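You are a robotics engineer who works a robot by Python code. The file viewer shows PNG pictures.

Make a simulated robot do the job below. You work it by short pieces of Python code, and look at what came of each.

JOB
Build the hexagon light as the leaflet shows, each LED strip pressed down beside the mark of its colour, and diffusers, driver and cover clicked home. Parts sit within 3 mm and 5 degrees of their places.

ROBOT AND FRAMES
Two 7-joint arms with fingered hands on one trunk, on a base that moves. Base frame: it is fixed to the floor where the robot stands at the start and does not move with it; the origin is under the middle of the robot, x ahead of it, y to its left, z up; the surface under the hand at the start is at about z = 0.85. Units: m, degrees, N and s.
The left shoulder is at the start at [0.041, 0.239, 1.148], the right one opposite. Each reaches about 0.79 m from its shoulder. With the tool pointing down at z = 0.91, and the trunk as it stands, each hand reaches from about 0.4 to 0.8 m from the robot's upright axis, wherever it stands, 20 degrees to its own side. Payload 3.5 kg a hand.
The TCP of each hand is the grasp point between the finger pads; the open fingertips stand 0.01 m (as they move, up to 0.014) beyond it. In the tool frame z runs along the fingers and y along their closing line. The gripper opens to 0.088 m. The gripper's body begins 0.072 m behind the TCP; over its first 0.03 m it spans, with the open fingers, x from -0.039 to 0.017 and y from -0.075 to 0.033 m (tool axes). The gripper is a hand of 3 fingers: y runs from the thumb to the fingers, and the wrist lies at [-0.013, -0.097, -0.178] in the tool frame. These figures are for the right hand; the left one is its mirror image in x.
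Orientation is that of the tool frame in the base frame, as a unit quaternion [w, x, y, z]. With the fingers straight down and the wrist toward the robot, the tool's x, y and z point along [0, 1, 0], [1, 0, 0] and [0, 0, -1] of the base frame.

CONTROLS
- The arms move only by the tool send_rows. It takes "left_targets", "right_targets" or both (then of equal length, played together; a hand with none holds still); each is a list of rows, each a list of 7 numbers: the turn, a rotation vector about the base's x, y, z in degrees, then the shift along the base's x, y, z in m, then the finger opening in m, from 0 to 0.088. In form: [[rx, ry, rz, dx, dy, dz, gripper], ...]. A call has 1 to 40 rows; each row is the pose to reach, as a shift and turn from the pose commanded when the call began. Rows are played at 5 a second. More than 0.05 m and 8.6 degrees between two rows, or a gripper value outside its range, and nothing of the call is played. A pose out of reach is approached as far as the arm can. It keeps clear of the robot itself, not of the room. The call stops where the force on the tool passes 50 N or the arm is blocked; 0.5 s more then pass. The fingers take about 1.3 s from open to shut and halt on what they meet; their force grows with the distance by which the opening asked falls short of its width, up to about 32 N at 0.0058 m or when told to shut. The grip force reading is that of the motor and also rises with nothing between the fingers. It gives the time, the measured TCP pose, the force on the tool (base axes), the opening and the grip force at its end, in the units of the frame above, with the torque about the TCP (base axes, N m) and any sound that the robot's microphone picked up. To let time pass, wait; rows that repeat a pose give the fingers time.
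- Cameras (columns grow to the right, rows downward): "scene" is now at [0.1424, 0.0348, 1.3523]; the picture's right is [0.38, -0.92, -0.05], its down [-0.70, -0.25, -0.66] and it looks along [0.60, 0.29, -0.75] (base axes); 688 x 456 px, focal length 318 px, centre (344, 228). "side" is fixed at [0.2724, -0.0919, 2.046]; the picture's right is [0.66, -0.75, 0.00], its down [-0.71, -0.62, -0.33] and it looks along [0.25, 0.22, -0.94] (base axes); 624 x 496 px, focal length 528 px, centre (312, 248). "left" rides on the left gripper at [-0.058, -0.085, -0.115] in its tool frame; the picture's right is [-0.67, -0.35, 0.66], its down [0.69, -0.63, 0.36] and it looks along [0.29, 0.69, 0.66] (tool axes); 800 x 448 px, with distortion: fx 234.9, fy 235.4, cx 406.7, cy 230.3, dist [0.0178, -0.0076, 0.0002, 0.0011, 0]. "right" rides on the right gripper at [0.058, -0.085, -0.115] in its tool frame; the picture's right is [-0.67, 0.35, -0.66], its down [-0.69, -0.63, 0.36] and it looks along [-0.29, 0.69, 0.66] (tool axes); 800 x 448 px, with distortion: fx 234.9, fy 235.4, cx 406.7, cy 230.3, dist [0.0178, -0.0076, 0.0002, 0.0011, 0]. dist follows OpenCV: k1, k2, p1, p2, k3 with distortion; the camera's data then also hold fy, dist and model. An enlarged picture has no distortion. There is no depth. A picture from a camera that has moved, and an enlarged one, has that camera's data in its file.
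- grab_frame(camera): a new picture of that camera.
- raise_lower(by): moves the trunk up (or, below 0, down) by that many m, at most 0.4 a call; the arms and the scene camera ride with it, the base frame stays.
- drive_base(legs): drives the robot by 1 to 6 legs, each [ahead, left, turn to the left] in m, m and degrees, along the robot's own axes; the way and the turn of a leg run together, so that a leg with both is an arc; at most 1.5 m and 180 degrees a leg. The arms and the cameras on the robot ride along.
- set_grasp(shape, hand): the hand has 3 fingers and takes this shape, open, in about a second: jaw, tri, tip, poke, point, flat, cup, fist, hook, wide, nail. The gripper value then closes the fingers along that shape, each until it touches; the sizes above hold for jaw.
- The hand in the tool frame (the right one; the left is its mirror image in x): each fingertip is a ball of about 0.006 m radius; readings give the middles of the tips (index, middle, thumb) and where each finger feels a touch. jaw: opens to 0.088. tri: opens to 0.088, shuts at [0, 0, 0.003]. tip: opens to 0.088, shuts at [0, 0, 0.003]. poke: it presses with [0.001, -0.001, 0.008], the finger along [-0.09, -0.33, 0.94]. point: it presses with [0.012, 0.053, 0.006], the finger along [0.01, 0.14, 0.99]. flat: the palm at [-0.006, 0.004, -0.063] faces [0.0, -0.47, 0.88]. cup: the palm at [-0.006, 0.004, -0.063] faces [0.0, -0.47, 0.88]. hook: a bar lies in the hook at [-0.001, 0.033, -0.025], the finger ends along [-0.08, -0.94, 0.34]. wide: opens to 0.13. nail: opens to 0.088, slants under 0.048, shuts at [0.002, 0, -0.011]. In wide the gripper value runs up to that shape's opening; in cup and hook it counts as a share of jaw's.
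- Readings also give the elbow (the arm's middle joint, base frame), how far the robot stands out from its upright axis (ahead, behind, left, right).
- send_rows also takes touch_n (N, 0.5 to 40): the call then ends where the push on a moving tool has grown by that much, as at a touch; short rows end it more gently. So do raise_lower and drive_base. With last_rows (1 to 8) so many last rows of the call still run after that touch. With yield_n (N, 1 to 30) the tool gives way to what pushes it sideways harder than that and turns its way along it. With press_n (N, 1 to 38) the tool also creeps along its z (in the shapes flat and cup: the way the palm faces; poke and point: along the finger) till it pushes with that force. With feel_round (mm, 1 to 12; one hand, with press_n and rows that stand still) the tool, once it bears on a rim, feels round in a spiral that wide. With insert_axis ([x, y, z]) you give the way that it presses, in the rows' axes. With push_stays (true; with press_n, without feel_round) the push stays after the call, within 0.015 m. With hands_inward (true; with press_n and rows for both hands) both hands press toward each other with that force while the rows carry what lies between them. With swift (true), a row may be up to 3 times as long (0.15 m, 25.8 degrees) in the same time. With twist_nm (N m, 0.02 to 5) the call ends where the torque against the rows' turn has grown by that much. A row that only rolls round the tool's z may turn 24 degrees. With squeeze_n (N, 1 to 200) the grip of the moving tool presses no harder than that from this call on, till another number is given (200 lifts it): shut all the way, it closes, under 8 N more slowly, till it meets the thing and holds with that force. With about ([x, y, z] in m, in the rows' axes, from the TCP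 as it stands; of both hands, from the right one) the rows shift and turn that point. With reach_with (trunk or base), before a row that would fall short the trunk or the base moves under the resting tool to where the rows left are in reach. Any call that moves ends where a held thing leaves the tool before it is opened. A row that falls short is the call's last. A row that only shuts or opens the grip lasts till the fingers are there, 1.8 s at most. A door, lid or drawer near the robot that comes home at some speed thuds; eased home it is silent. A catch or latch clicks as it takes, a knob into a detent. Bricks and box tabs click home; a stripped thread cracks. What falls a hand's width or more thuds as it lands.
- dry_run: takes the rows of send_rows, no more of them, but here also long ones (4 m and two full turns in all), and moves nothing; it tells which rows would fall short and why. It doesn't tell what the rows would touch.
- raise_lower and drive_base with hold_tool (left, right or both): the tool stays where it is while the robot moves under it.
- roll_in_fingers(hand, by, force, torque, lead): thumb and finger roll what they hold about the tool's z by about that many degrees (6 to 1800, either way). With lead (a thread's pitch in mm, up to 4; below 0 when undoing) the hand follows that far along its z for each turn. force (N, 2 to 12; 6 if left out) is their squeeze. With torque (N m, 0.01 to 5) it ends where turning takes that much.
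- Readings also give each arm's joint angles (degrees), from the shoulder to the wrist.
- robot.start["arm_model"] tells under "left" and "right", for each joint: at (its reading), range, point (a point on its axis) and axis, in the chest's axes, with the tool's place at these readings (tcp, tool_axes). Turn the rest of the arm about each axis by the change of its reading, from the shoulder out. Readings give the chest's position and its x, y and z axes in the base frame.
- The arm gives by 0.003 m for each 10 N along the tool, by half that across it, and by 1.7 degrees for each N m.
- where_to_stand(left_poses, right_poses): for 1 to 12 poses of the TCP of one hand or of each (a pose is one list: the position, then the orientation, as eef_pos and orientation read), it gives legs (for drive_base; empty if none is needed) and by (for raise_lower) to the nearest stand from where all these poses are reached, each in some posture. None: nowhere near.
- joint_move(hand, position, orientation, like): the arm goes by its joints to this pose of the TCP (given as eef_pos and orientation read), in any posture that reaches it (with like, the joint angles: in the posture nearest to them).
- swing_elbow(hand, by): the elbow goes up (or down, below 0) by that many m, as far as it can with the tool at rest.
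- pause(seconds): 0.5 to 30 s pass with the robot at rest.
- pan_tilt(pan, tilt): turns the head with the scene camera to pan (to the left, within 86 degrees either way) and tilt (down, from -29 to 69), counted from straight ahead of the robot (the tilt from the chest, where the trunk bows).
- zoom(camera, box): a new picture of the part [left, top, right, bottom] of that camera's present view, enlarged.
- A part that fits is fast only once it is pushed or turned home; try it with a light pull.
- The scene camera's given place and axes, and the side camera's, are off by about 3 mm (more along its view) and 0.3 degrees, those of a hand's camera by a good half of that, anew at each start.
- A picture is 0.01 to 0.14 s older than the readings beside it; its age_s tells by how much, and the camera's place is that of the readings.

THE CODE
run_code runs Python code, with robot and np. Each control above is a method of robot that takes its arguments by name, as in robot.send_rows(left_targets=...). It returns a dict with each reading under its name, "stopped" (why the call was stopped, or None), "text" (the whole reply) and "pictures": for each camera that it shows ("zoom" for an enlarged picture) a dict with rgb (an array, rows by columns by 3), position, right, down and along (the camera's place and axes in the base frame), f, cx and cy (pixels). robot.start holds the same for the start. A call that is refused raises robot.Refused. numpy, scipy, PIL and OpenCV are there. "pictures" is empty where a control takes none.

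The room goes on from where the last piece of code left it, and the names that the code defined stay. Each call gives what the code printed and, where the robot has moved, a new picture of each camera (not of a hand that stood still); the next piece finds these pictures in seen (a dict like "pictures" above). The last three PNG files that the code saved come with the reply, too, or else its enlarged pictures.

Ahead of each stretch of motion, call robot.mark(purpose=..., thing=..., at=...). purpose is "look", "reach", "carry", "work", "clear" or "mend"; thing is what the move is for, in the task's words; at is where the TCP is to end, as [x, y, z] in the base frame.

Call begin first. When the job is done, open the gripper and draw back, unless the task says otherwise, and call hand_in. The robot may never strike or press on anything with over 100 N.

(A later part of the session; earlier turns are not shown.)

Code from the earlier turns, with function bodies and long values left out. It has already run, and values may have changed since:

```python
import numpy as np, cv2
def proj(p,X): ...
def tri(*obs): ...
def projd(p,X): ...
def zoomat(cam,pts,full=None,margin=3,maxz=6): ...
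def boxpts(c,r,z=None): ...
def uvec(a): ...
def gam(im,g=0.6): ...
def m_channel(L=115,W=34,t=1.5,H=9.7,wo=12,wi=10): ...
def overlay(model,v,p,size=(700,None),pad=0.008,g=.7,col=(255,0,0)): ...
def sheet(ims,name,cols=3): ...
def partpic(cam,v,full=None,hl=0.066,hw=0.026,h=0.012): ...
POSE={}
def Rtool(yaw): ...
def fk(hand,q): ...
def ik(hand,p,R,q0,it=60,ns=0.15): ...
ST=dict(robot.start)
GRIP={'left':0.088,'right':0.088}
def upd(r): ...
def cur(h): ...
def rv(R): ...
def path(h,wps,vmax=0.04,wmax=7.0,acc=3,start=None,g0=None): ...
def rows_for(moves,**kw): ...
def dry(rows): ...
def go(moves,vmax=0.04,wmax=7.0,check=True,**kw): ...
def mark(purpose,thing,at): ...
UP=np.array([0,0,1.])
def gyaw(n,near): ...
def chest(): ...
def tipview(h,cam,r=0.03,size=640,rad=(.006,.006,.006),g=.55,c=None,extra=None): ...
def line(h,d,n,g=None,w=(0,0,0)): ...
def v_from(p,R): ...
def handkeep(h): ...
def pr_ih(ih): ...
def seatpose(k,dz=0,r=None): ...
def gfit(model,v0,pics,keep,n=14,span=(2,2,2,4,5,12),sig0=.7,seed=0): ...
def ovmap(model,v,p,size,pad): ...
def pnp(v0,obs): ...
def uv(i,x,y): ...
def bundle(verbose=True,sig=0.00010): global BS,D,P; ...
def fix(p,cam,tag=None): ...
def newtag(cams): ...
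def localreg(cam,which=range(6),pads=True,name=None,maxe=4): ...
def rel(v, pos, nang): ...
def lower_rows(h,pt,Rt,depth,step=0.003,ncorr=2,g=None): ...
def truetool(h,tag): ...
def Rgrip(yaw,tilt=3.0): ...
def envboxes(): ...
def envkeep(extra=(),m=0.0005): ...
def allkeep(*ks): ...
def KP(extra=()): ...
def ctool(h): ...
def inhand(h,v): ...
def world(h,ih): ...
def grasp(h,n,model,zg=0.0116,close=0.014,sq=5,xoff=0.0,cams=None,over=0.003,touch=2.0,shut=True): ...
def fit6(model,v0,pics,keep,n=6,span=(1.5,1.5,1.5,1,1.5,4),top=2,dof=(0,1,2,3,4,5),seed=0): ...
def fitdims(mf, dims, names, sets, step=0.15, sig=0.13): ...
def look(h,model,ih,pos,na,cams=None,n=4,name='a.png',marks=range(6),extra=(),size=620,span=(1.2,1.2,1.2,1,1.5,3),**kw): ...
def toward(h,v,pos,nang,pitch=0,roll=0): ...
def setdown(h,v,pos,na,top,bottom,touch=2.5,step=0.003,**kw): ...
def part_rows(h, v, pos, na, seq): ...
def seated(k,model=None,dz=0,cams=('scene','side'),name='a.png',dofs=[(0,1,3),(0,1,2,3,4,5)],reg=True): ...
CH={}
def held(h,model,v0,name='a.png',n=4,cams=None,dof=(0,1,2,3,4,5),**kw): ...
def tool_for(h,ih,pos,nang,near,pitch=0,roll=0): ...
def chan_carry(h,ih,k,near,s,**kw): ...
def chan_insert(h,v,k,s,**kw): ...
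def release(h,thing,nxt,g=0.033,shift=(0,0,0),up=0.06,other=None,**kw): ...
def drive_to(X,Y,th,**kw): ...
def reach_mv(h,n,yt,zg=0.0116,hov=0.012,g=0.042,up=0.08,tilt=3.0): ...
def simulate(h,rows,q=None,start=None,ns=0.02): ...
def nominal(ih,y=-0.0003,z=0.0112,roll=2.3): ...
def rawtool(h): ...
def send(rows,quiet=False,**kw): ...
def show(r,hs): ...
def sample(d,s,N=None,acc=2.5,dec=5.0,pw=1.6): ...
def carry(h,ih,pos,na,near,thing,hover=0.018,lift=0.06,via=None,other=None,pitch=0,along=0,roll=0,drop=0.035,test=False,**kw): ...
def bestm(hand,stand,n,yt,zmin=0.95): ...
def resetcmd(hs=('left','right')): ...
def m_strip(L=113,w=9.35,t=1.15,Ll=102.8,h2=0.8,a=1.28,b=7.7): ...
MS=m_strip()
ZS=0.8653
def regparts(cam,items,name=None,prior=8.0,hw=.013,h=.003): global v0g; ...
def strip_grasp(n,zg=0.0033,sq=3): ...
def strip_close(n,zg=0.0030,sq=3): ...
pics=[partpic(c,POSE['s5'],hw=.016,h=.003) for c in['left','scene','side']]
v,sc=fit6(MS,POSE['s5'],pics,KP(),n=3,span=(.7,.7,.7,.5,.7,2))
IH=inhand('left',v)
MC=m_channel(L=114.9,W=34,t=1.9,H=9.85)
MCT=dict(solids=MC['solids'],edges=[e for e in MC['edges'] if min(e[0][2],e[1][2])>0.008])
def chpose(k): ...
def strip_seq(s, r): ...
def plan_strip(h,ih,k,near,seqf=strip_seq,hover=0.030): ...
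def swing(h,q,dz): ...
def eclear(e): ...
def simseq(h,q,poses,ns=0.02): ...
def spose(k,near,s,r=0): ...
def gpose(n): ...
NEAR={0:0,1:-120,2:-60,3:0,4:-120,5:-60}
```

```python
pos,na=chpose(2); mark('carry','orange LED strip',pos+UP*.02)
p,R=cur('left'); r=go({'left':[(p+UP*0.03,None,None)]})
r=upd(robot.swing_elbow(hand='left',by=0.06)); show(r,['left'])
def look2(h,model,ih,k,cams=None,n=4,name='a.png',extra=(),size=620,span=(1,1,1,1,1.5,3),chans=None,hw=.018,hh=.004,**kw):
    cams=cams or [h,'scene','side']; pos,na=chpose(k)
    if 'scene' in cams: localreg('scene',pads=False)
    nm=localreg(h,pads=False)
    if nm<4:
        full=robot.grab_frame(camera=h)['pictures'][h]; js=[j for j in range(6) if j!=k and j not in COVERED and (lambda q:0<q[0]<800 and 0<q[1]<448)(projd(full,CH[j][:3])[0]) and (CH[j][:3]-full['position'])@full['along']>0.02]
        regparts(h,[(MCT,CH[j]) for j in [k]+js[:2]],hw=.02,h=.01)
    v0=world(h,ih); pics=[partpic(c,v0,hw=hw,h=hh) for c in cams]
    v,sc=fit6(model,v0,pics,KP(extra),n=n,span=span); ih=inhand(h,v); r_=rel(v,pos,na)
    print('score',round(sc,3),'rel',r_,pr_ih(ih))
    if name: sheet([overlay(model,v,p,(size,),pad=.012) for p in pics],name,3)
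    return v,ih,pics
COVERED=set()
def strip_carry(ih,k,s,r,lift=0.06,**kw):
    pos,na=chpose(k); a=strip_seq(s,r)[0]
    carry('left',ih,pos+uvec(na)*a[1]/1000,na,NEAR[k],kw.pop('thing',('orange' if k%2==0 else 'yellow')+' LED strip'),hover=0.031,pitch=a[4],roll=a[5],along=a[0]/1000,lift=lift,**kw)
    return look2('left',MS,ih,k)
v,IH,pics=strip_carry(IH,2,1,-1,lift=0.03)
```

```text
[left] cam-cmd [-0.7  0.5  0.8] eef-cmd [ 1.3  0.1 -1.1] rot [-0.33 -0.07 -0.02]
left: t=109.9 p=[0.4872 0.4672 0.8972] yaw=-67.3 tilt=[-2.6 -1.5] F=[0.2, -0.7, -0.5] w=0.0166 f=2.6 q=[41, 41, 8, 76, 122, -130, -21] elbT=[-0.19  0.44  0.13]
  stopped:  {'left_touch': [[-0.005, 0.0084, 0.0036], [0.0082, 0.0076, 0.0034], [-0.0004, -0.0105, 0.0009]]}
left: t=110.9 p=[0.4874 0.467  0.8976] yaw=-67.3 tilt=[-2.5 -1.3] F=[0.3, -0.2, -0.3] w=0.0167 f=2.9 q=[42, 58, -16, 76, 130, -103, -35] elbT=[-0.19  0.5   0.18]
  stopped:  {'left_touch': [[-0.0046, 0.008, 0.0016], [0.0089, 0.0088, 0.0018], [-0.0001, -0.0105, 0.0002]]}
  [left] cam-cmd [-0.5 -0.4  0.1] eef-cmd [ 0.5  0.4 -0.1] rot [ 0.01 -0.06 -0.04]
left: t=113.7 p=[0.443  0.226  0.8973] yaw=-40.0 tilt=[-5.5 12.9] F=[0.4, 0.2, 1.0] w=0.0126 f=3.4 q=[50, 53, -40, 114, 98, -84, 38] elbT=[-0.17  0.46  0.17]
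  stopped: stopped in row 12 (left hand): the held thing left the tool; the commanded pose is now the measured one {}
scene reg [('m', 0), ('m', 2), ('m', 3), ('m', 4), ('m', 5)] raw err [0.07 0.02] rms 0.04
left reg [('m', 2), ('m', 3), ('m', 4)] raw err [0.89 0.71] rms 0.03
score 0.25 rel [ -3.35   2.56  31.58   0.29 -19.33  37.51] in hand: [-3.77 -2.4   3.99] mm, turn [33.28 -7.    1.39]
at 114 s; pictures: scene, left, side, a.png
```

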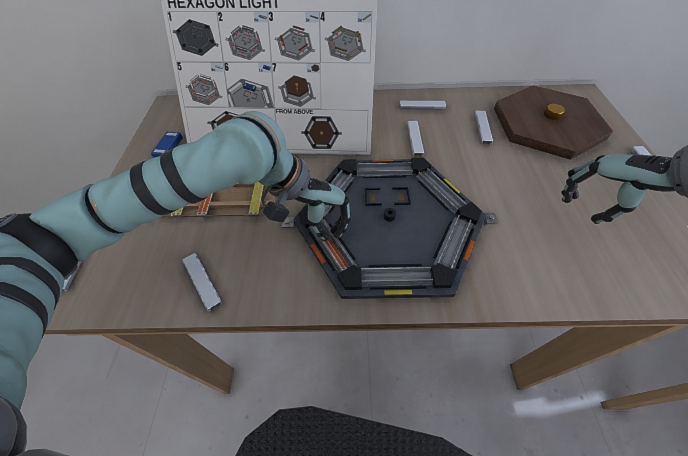

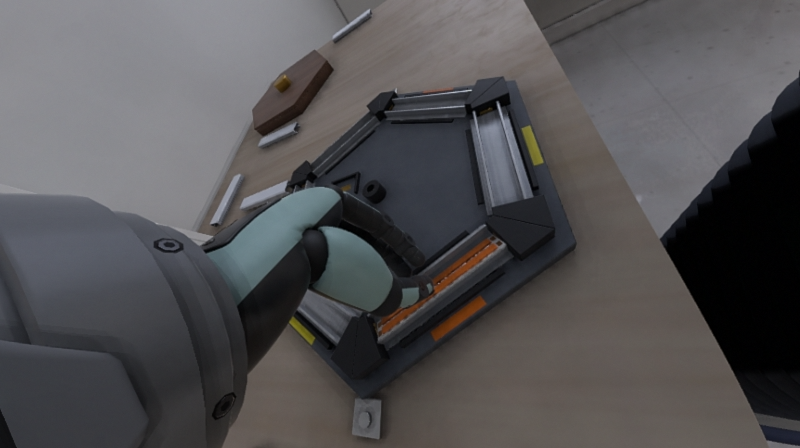

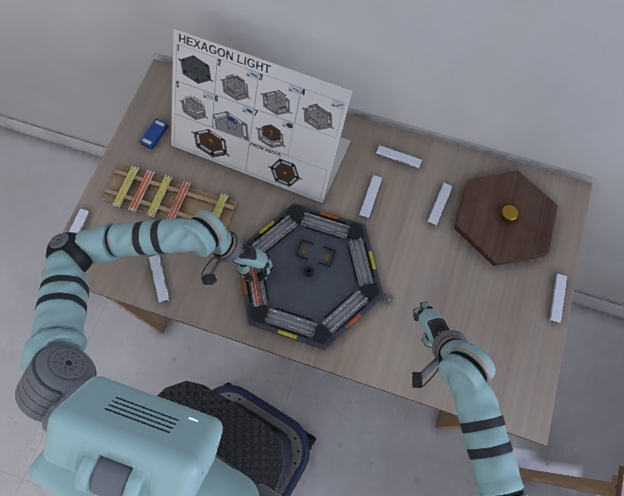

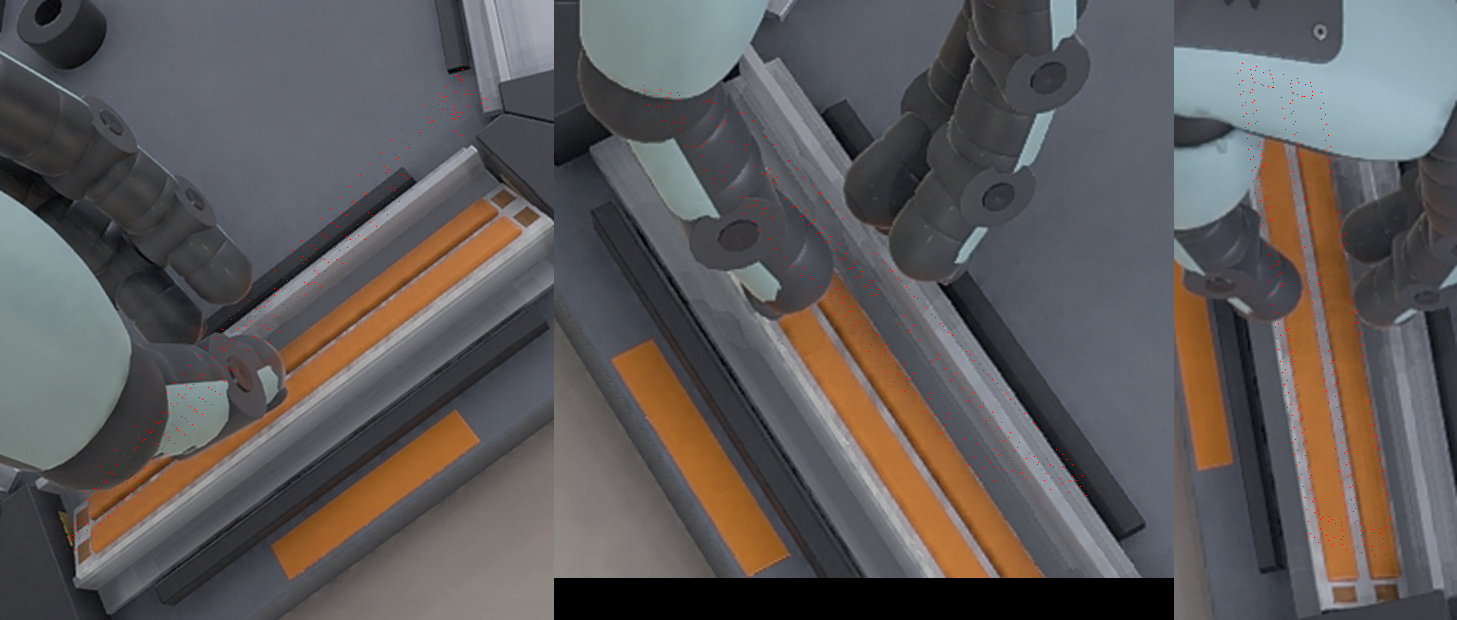

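```python
pos,na=chpose(2); v0=np.r_[pos+UP*.006+uvec(na)*.003,na-90,0,24]
pics=[partpic(c,v0,hw=.022,h=.004) for c in['left','scene','side']]
v,sc=fit6(MS,v0,pics,KP(),n=10,span=(1.5,1.5,1,1,1,4)); print(sc,rel(v,pos,na))
sheet([overlay(MS,v,p,(750,),pad=.012) for p in pics],'a.png')
```

```text
0.4361926044426189 [-0.83  3.93  6.88  0.07  0.2  30.51]
at 114 s; pictures: a.png
```

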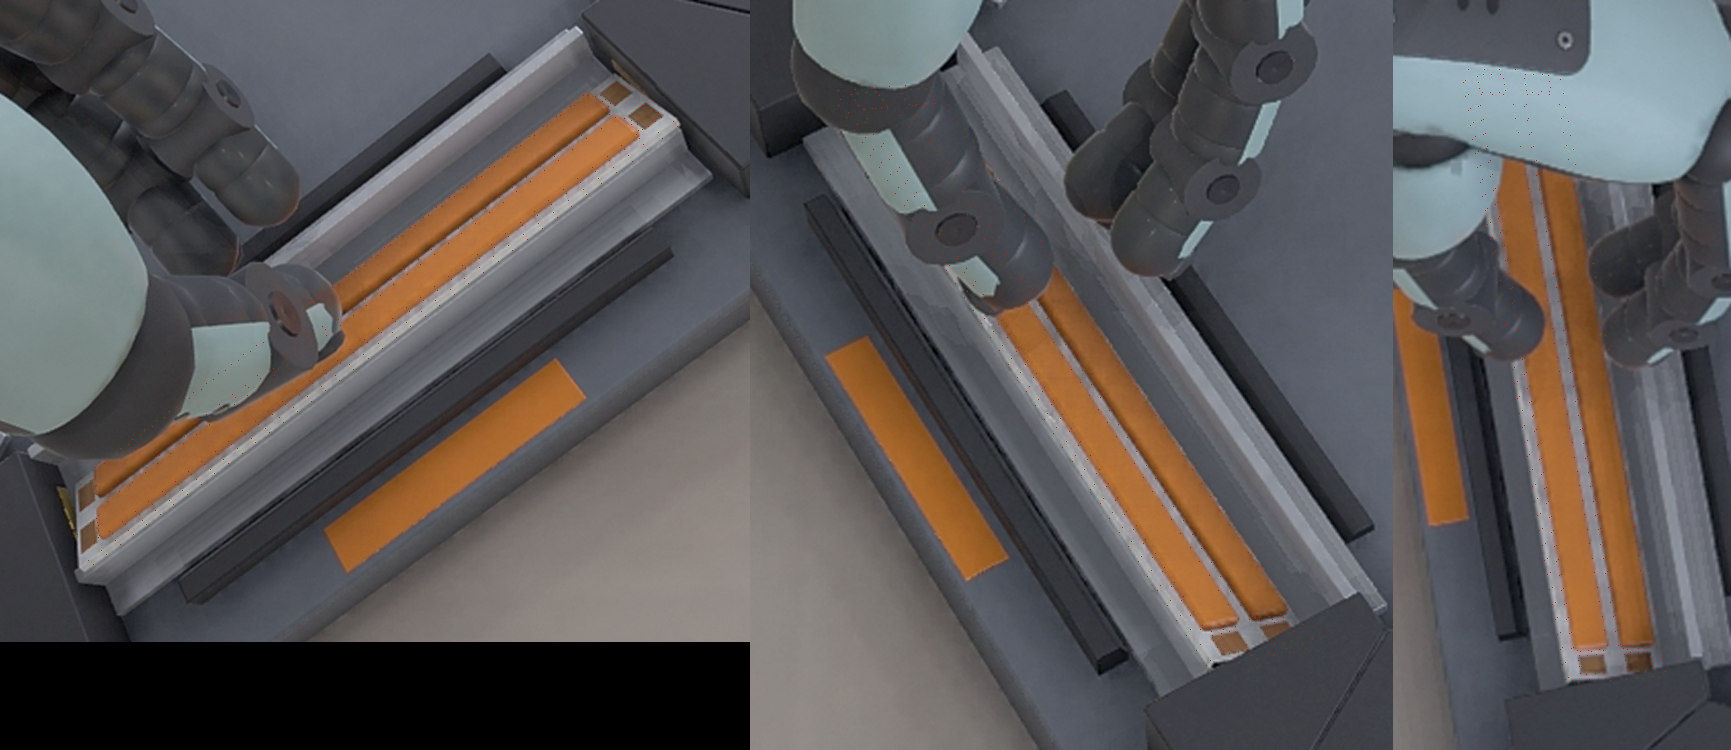

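```python
STRIP2=v.copy()
p,R=cur('left'); gp=POSE['s4'][:3]; mark('reach','orange LED strip',gp)
r=go({'left':[(p+UP*0.06,None,0.04),(gp+UP*0.09,Rtool(gyaw('s4',-90)),0.06),(gp+UP*0.05,None,None)]})
r=upd(robot.set_grasp(shape='nail',hand='left')); GRIP['left']=0.088; print(ST['left_fingertips'],ST['left_width'])
r=upd(robot.set_grasp(shape='poke',hand='right')); print(ST['right_fingertips'],ST['right_width']); GRIP['right']=ST['right_width']
r=go({'left':[(gp+UP*0.014,None,0.027)]}); print(ST['left_fingertips'])
newtag(['left','right'])
sheet([tipview('left','scene',size=900,r=.02),tipview('left','left',size=900,r=.025),tipview('right','scene',size=900,r=.05),tipview('right','right',size=900,r=.05)],'a.png',2)
```

```text
[left] cam-cmd [-0.6 -0.  -0.3] eef-cmd [-0.1  1.2 -1. ] rot [-0.25  0.04  0.19]
left: t=116.6 p=[0.4636 0.51   0.9144] yaw=-67.0 tilt=[-0.1 -0. ] F=[-0.1, -0.6, -0.6] w=0.0604 f=0.1 q=[42, 65, -18, 74, 136, -105, -37] elbT=[-0.2   0.52  0.21]
[[0.0005, 0.0485, 0.0022], [0.0088, -0.0022, -0.0382], [-0.0003, -0.0498, 0.0011]] 0.0808
[[0.0018, 0.005, 0.0039], [-0.0079, -0.0028, -0.0348], [0.0094, 0.0011, -0.033]] 0.0002
  [left] cam-cmd [-0.9 -0.6  0.2] eef-cmd [-1.2 -0.4  0.6] rot [-0.12 -0.06  0.11]
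left: t=122.0 p=[0.463  0.5078 0.8809] yaw=-67.0 tilt=[-0.   0.1] F=[0.2, 0.5, -0.2] w=0.027 f=0.1 q=[40, 62, -18, 73, 132, -102, -41] elbT=[-0.2   0.51  0.19]
[[-0.0012, 0.0174, -0.011], [0.0081, -0.0033, -0.0398], [-0.0006, -0.0206, -0.0123]]
at 122 s; pictures: scene, right, left, side, a.png
```

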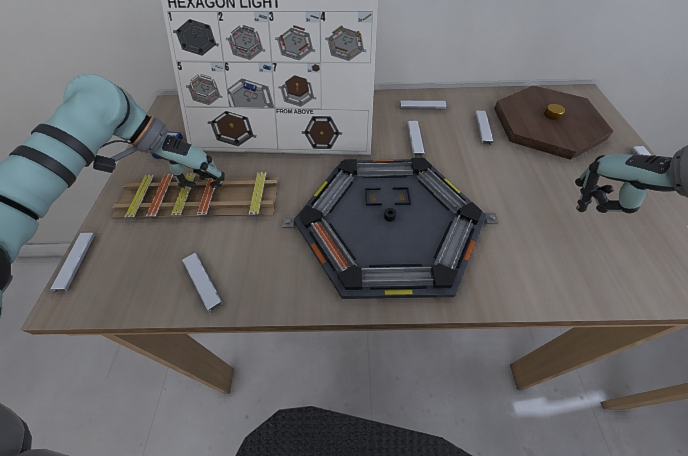

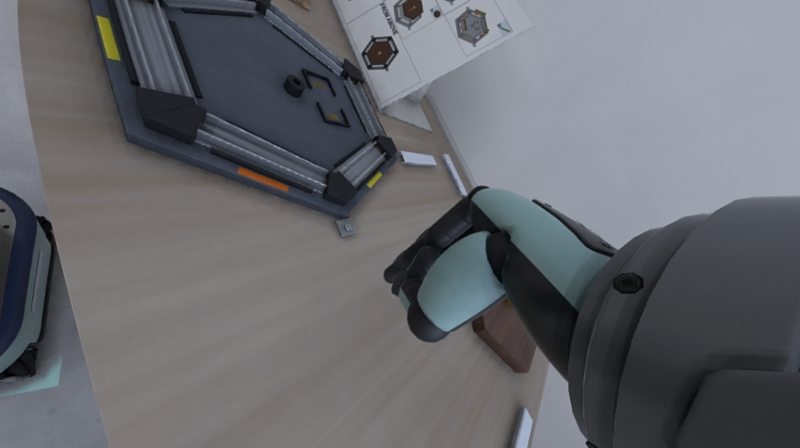

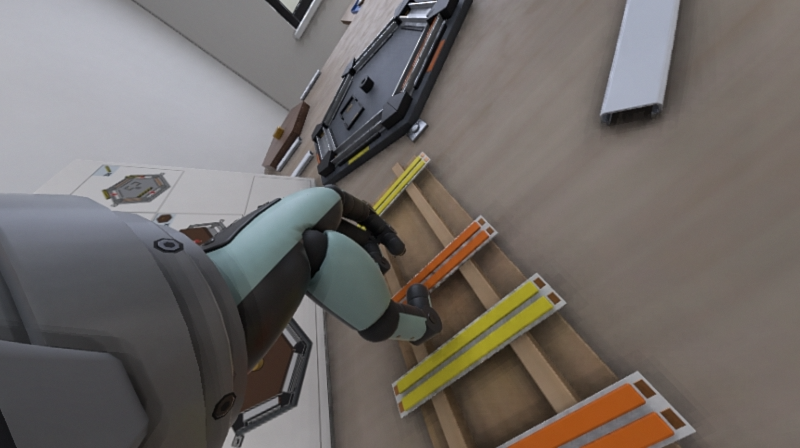

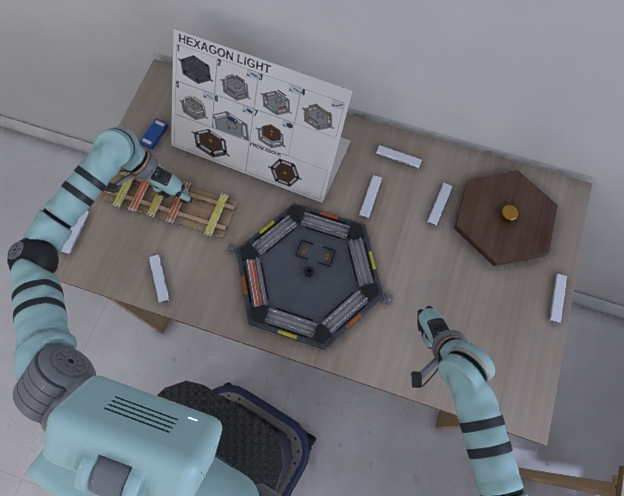

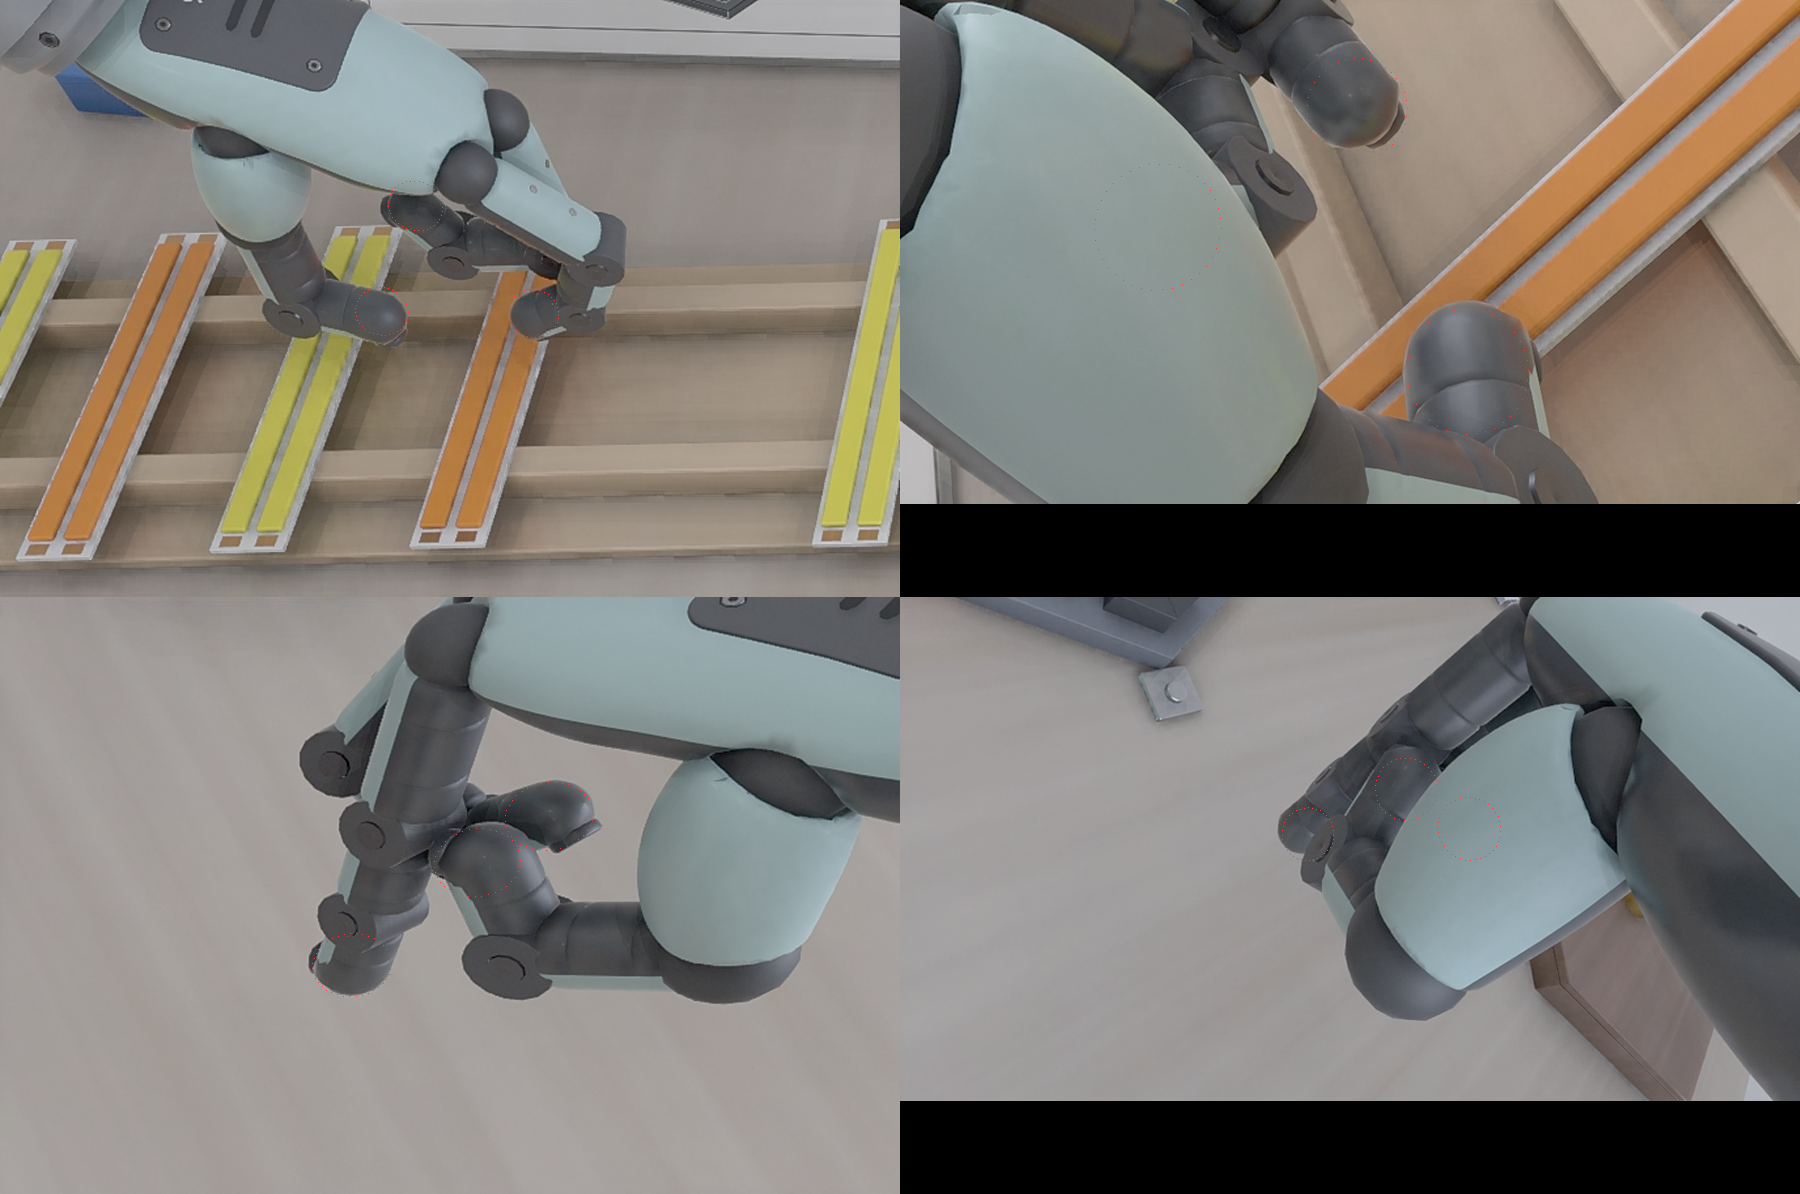

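```python
regparts('left',[(MS,POSE[n]) for n in['s2','s3','s4']]); localreg('scene',pads=False)
pc,Rc=ctool('left'); tpl=np.array(ST['left_fingertips']); ims=[]; NP_={}
for idx in(2,0):
  X=pc+Rc@tpl[idx]
  for cam in['scene','left','side']:
    p=fix(zoomat(cam,boxpts(X,0.008)),cam); c=proj(p,X)[0]; pxmm=p['f']/((X-p['position'])@p['along'])/1000; k=22/pxmm
    M=np.array([[k,0,300-k*c[0]+(k*.5-.5)],[0,k,300-k*c[1]+(k*.5-.5)]]); im=gam(cv2.warpAffine(p['rgb'],M,(600,600),flags=cv2.INTER_CUBIC),.45)
    NP_[idx,cam]=(p,c,k)
    for ax,col in zip(Rc.T,[(255,0,0),(0,255,0),(0,0,255)]):
        e=(proj(p,X+ax*.005)[0]-c)*k+300; cv2.line(im,(300,300),(int(e[0]),int(e[1])),col,1)
    ims.append(im)
sheet(ims,'a.png',3); print(pr_ih(inhand('left',POSE['s4'])))
```

```text
regparts [ 0.6   1.16 -0.4   0.3   0.96 -0.33] 0.467 tool shift [-0.8  1.1 -0.9] vs eef [-0.4  0.8 -1.3] vs cmd [-1.7  0.5 -0.7]
scene reg [('m', 0), ('m', 1), ('m', 2), ('m', 3), ('m', 4), ('m', 5)] raw err [ 0.05 -0.04] rms 0.06
in hand: [ 1.73  0.08 14.3 ] mm, turn [0.05 0.2  0.04]
at 122 s; pictures: a.png
```

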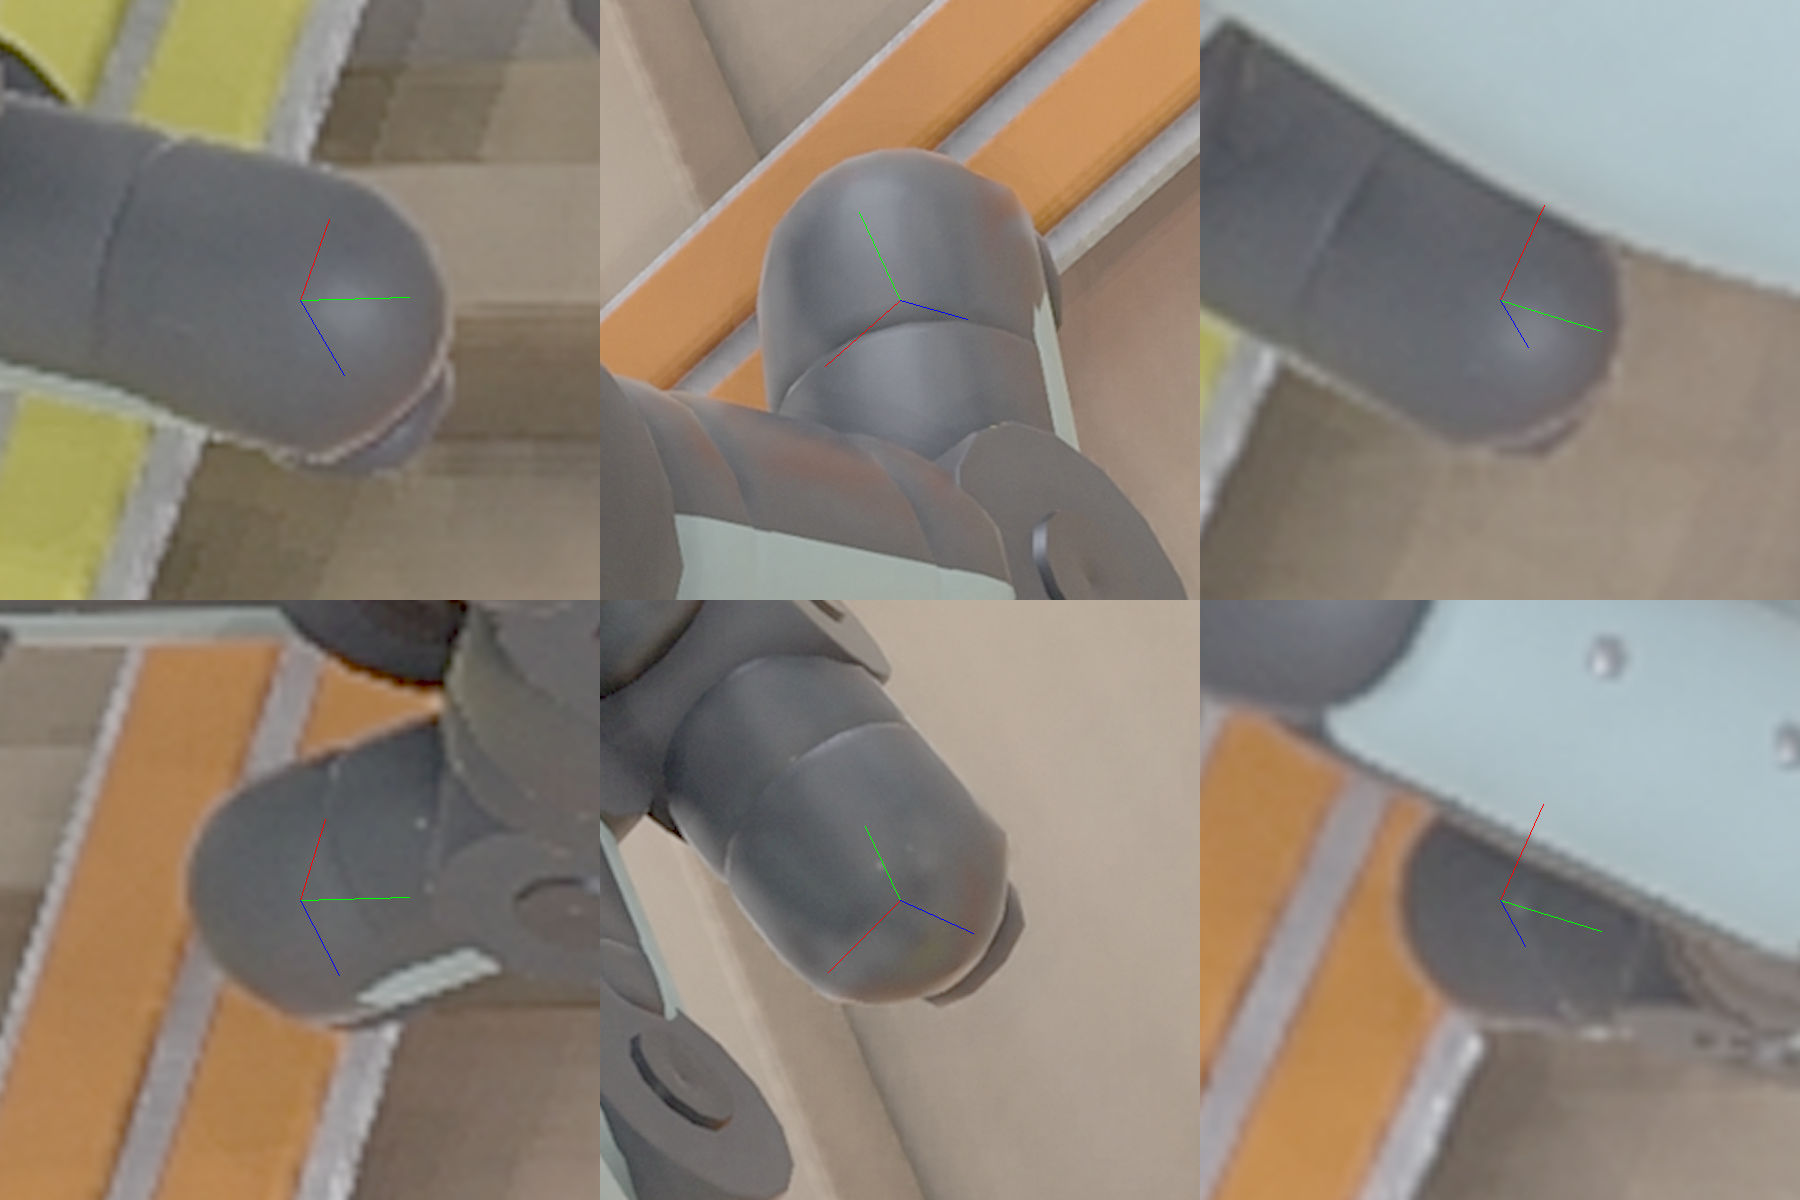

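```python
def nail_down(n,zg=-0.0070):
    h='left'; p,R=ctool(h); v=POSE[n]; Rt=Rtool(gyaw(n,-90)); tgt_=v[:3]+UP*zg+Rt[:,1]*0.0007+Rt[:,0]*0.0005; d=tgt_-p; w=rv(Rt@R.T); print('delta',(d*1000).round(1),w.round(2)); g=GRIP[h]
    fr=[.2,.5,.78,.94,1]; rows=[np.r_[w*min(1,f*2),d[:2]*min(1,f*2),d[2]*f,g] for f in fr]
    return send({h:np.array(rows)},touch_n=3)
r=nail_down('s4')
regparts('left',[(MS,POSE[n]) for n in['s2','s3','s4']]); print(pr_ih(inhand('left',POSE['s4'])))
r=send({'left':np.array([np.r_[0,0,0,0,0,0,0.0]])},squeeze_n=5); print(ST['left_fingertips'])
def strip_held(v0,others,name='a.png',cams=('left','scene','side'),n=3):
    if others: regparts('left',[(MS,POSE[n_]) for n_ in others])
    else: localreg('left',pads=False)
    pics=[partpic(c,v0,hw=.016,h=.003) for c in cams]
    v,sc=fit6(MS,v0,pics,KP(),n=n,span=(.7,.7,1,.7,1,3)); ih=inhand('left',v); print(round(sc,3),'moved',(v-v0)*[1000,1000,1000,1,1,1],pr_ih(ih))
    sheet([overlay(MS,v,p,(620,)) for p in pics],name); return ih
IH=strip_held(POSE['s4'],['s2','s3'])
```

```text
delta [  2.3   0.1 -21.3] [ 0.13 -0.17 -0.04]
  [left] cam-cmd [-0.6  0.7 -0.5] eef-cmd [ 0.2  1.5 -0.2] rot [-0.29  0.22  0.14]
left: t=123.5 p=[0.4667 0.5098 0.8588] yaw=-67.0 tilt=[-0.   0.1] F=[0.0, -1.0, -0.3] w=0.0273 f=0.0 q=[39, 60, -18, 70, 130, -101, -44] elbT=[-0.2   0.51  0.18]
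  stopped:  {'left_touch': [None, None, [0.0011, -0.0395, -0.0085]]}
regparts [ 0.77  0.56 -0.89 -0.01  0.71  0.12] 0.462 tool shift [-1.2  1.  -0.4] vs eef [-1.9  0.2 -0.7] vs cmd [-1.7  1.8 -0.9]
in hand: [-0.97  0.54 -7.21] mm, turn [0.01 0.2  0.03]
  [left] cam-cmd [-0.5  0.6 -0.2] eef-cmd [0.3 1.4 0. ] rot [-0.31  0.21  0.16]
left: t=124.6 p=[0.4668 0.5097 0.859 ] yaw=-67.0 tilt=[-0.   0.1] F=[0.0, -0.3, 1.7] w=0.0154 f=4.6 q=[39, 60, -18, 70, 130, -101, -44] elbT=[-0.2   0.51  0.18]
  stopped:  {'left_mean force': [-0.1, -0.14, 0.19], 'left_touch': [[-0.0027, 0.008, -0.0092], None, [-0.0024, -0.01, -0.0098]], 'right_mean force': [-0.01, 0.05, 0.19]}
[[-0.0029, 0.0125, -0.0109], [0.0068, -0.0028, -0.0421], [-0.0021, -0.0149, -0.0128]]
regparts [ 0.74  0.68 -0.83  0.03  0.91  0.07] 0.459 tool shift [-1.2  1.1 -0.5] vs eef [-2.   0.3 -0.7] vs cmd [-1.7  1.7 -0.7]
0.48 moved [-0.5433  1.398   0.0509 -0.2313 -0.1018  0.4572] in hand: [-0.95 -1.02 -7.07] mm, turn [0.46 0.34 0.26]
at 125 s; pictures: scene, left, side, a.png
```

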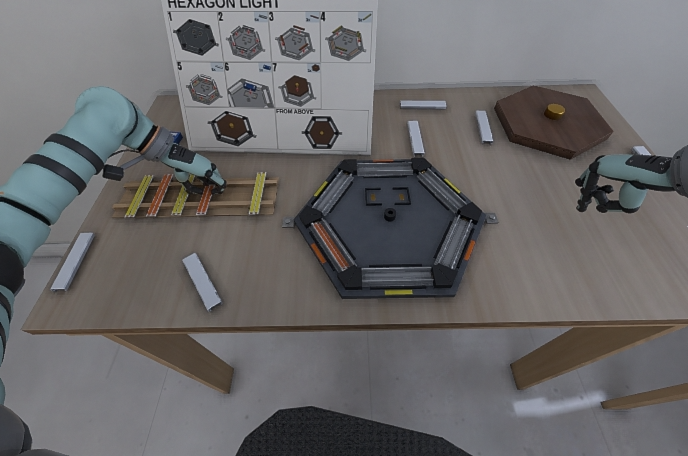

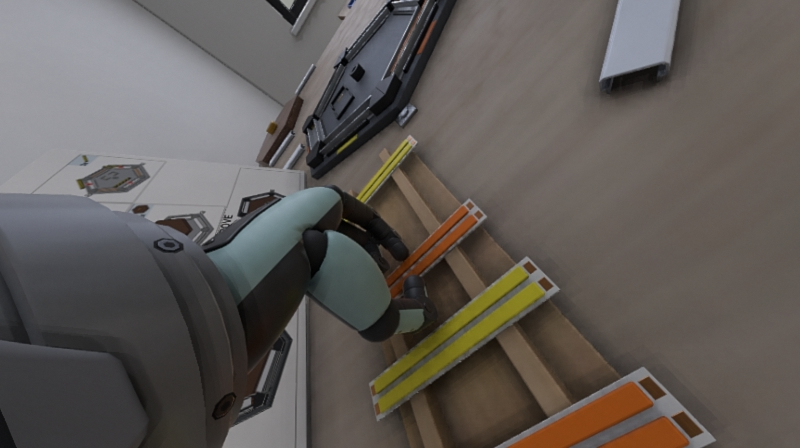

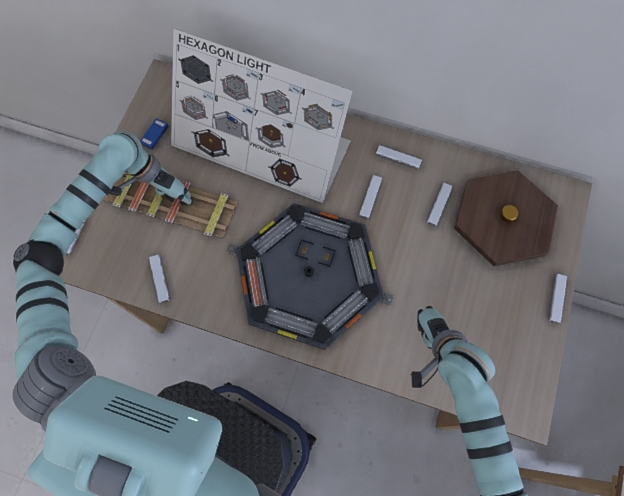

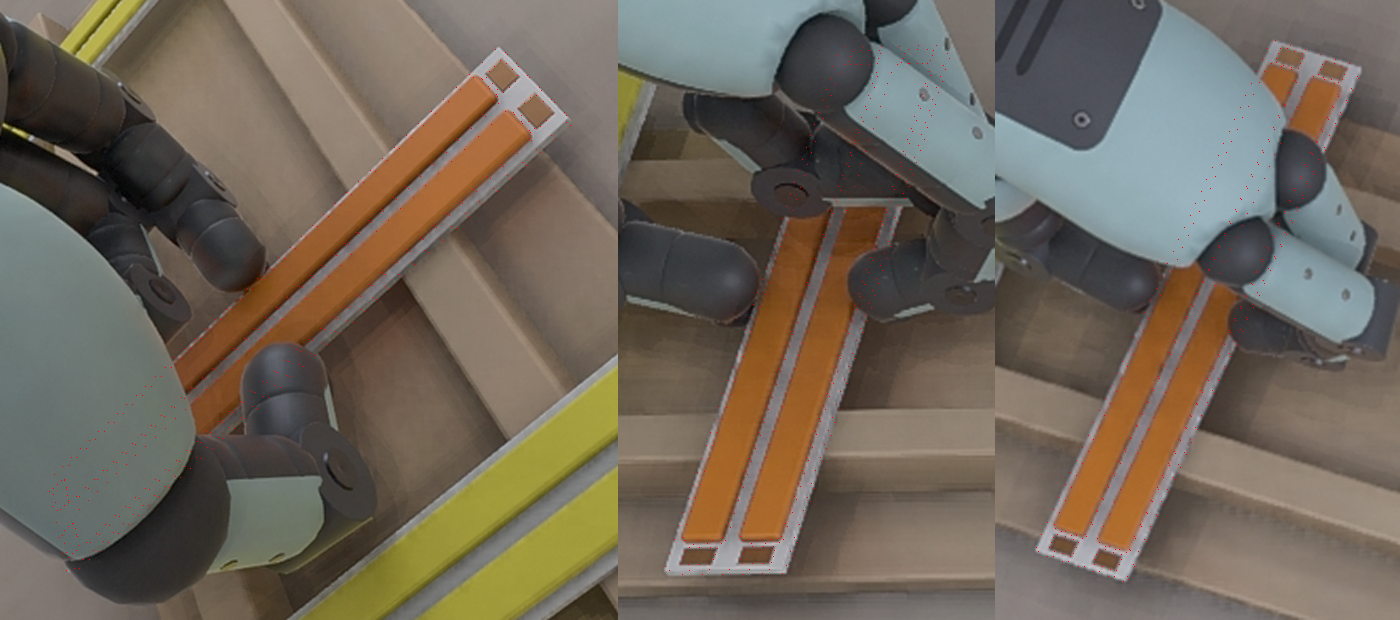

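```python
mark('mend','orange LED strip',cur('left')[0]+UP*.0024)
r=send({'left':np.array([np.r_[0,0,0,0,0,0,0.023],np.r_[0,0,0,0,0,0.0024,0.023],np.r_[0,0,0,0,0,0.0024,0.023],np.r_[0,0,0,0,0,0.0024,0.0]])},squeeze_n=5); print(ST['left_fingertips'])
v0=world('left',IH); v0[2]=ZS
IH=strip_held(v0,['s2','s3'])
```

```text
[left] cam-cmd [-0.7  0.7 -0.5] eef-cmd [-1.1  0.1 -1.6] rot [-0.18  0.22  0.23]
left: t=127.1 p=[0.4654 0.5084 0.8598] yaw=-67.0 tilt=[-0.   0.1] F=[1.0, -0.1, 1.7] w=0.0131 f=5.8 q=[40, 60, -18, 70, 130, -102, -43] elbT=[-0.2   0.51  0.18]
  stopped:  {'left_mean force': [-0.18, 0.23, 0.74], 'left_touch': [[-0.0003, 0.0071, -0.0055], None, [0.0004, -0.0104, -0.0055]], 'right_mean force': [0.12, -0.2, 0.07]}
[[-0.0033, 0.0111, -0.0097], [0.0076, -0.0027, -0.0438], [-0.002, -0.0146, -0.0107]]
regparts [ 0.27  0.72 -1.15  0.42  0.81  0.1 ] 0.46 tool shift [-1.   1.   0.1] vs eef [-0.5  1.6  1.1] vs cmd [-1.7  1.7 -0.4]
0.48 moved [-0.8151  0.3305 -0.1437 -1.0118  0.2686  0.1773] in hand: [-1.7  -1.74 -4.2 ] mm, turn [0.72 0.09 1.22]
at 127 s; pictures: scene, side, a.png
```

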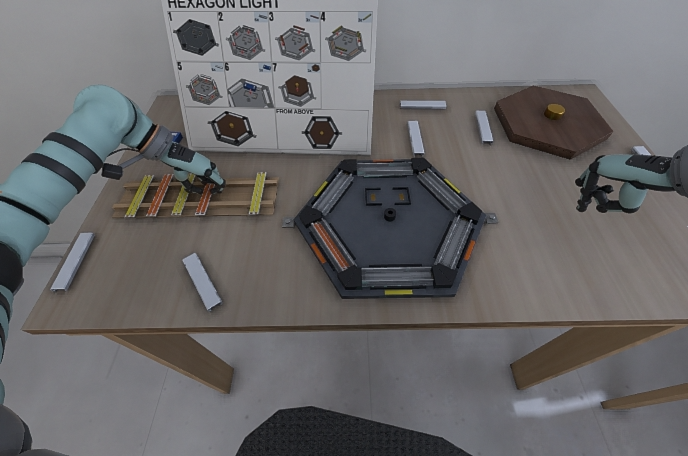

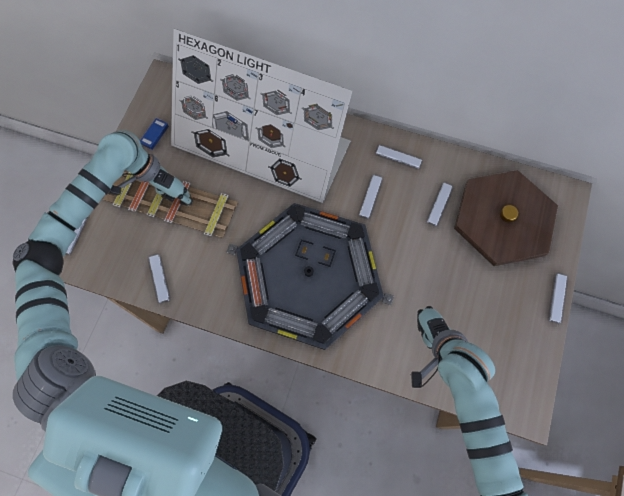

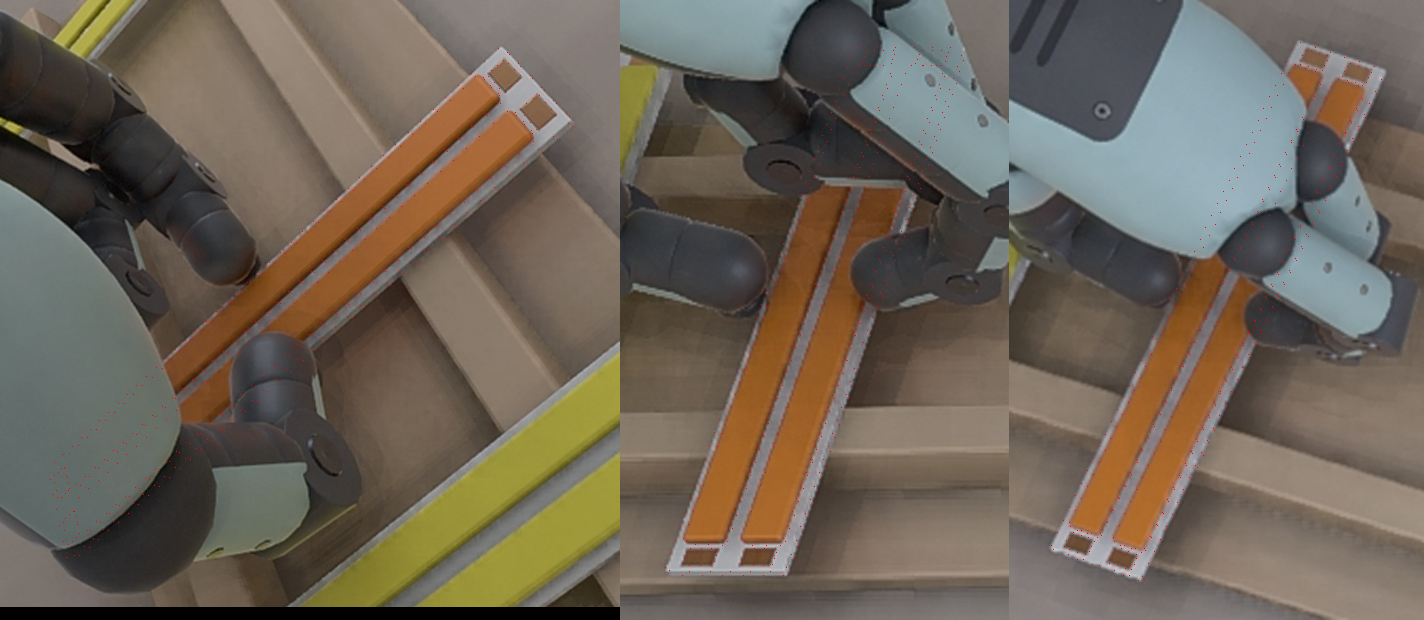

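```python
print(ST['right_fingertips'],ST['right_width'],ST['right_shape'])
localreg('right',pads=False); pc,Rc=ctool('right'); PP={}; ims=[]
for cam in['scene','right','side']:
    p=fix(zoomat(cam,np.vstack([boxpts(pc+UP*.015,0.04)])),cam); PP[cam]=p; ims.append(gam(p['rgb'],.5))
sheet(ims,'a.png',3); print([i.shape for i in ims])
```

```text
[[0.0021, -0.0003, 0.0011], [-0.008, -0.0033, -0.0399], [0.0052, -0.0025, -0.0345]] 0.0002 poke
right reg [('m', 0), ('m', 4), ('m', 5)] raw err [1.99 1.63] rms 0.1
[(456, 688, 3), (448, 800, 3), (496, 624, 3)]
at 127 s; pictures: none, as the robot has not moved
```

View /workdir/runs/start0/a.png

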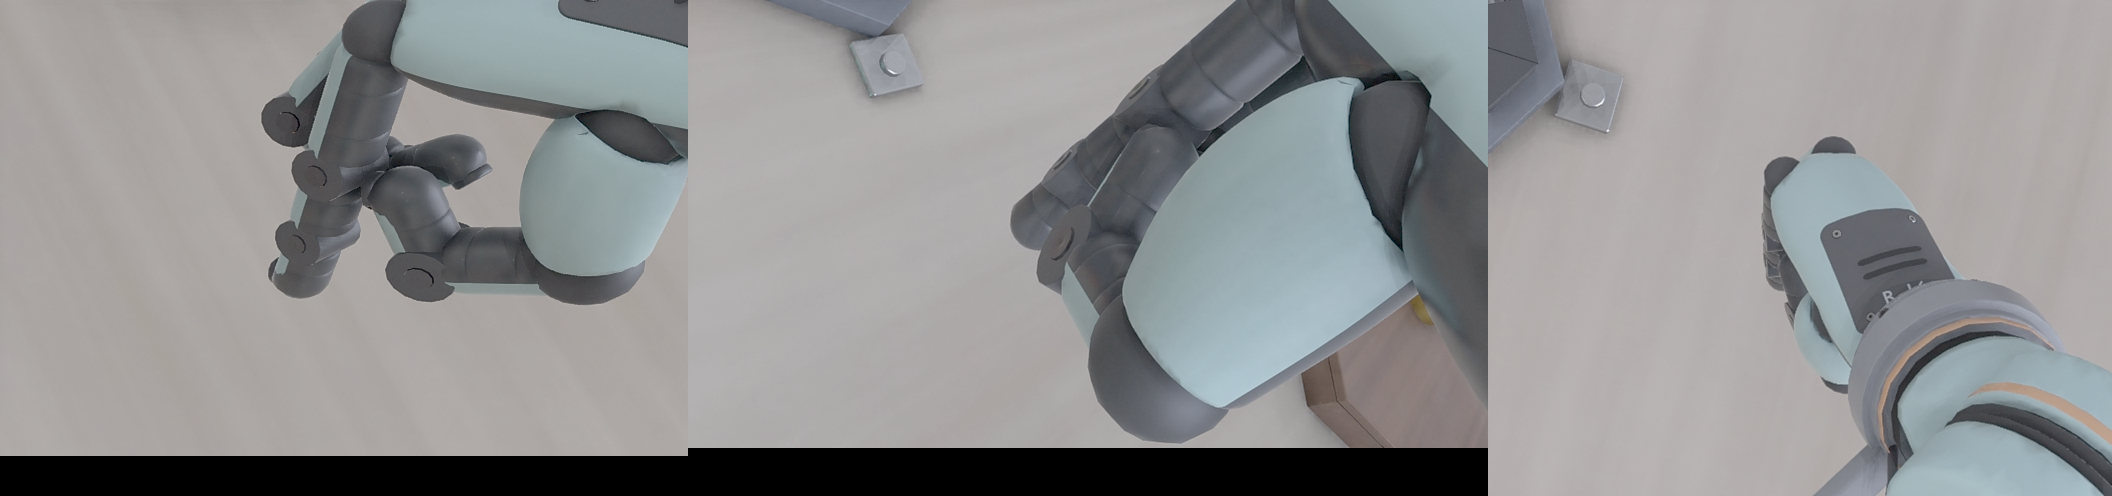

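```python
for nm,a,b in [('tip',(302,272),(1040-688,222)),('thumb knuckle side',(420,277),(1064-688,242)),('thumb mid joint',(591,262),(1165-688,368)),('index dip side',(297,244),(1063-688,160))]:
    X,e=tri((PP['scene'],*a),(PP['right'],*b)); print(nm,(Rc.T@(X-pc)*1000).round(1),round(e[0]*1000,1))
TIP=np.array([.003,0,.002])
def poke_pose(X,yaw,tilt=0):
    R=Rgrip(yaw,tilt); return X-R@TIP,R
pos,na=chpose(2)
for yt in(30,60,90,120):
    pt,Rt=poke_pose(pos+UP*.03+uvec(na)*.017,P[3]+yt); p,R=cur('right'); rows=rows_for({'right':[(p+UP*.02,None,None),(pt+UP*.06,Rt,None),(pt,None,None)]}); o=simulate('right',rows['right']); print(yt,dry(rows)[:100],round(min(x[2] for x in o)),o[-1][0].round(),o[-1][3])
```

```text
tip [0.9 0.9 3.4] 0.1
thumb knuckle side [  8.5 -17.8 -22.4] 0.5
thumb mid joint [ -0.7 -37.  -43.9] 0.5
index dip side [ 9.2  5.4 -9.5] 0.5
30 every row is in reach
right fingertips at the last pose, as now bent (base frame): [[0.427, 0.236, 0 24 [ 80.  19. -71. 101.  67. -85.  81.] [-0.2111 -0.2195  0.2135]
60 every row is in reach
right fingertips at the last pose, as now bent (base frame): [[0.428, 0.236, 0 28 [ 76.  21. -66.  95.  81. -70.  34.] [-0.2179 -0.2331  0.2033]
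90 every row is in reach
right fingertips at the last pose, as now bent (base frame): [[0.428, 0.236, 0 31 [ 77.  17. -62.  81. 107. -76. -10.] [-0.2141 -0.2128  0.2009]
120 every row is in reach
right fingertips at the last pose, as now bent (base frame): [[0.427, 0.237, 0 32 [ 81.   9. -59.  62. 129. -96. -40.] [-0.2049 -0.1632  0.2124]
at 127 s; pictures: scene, side
```

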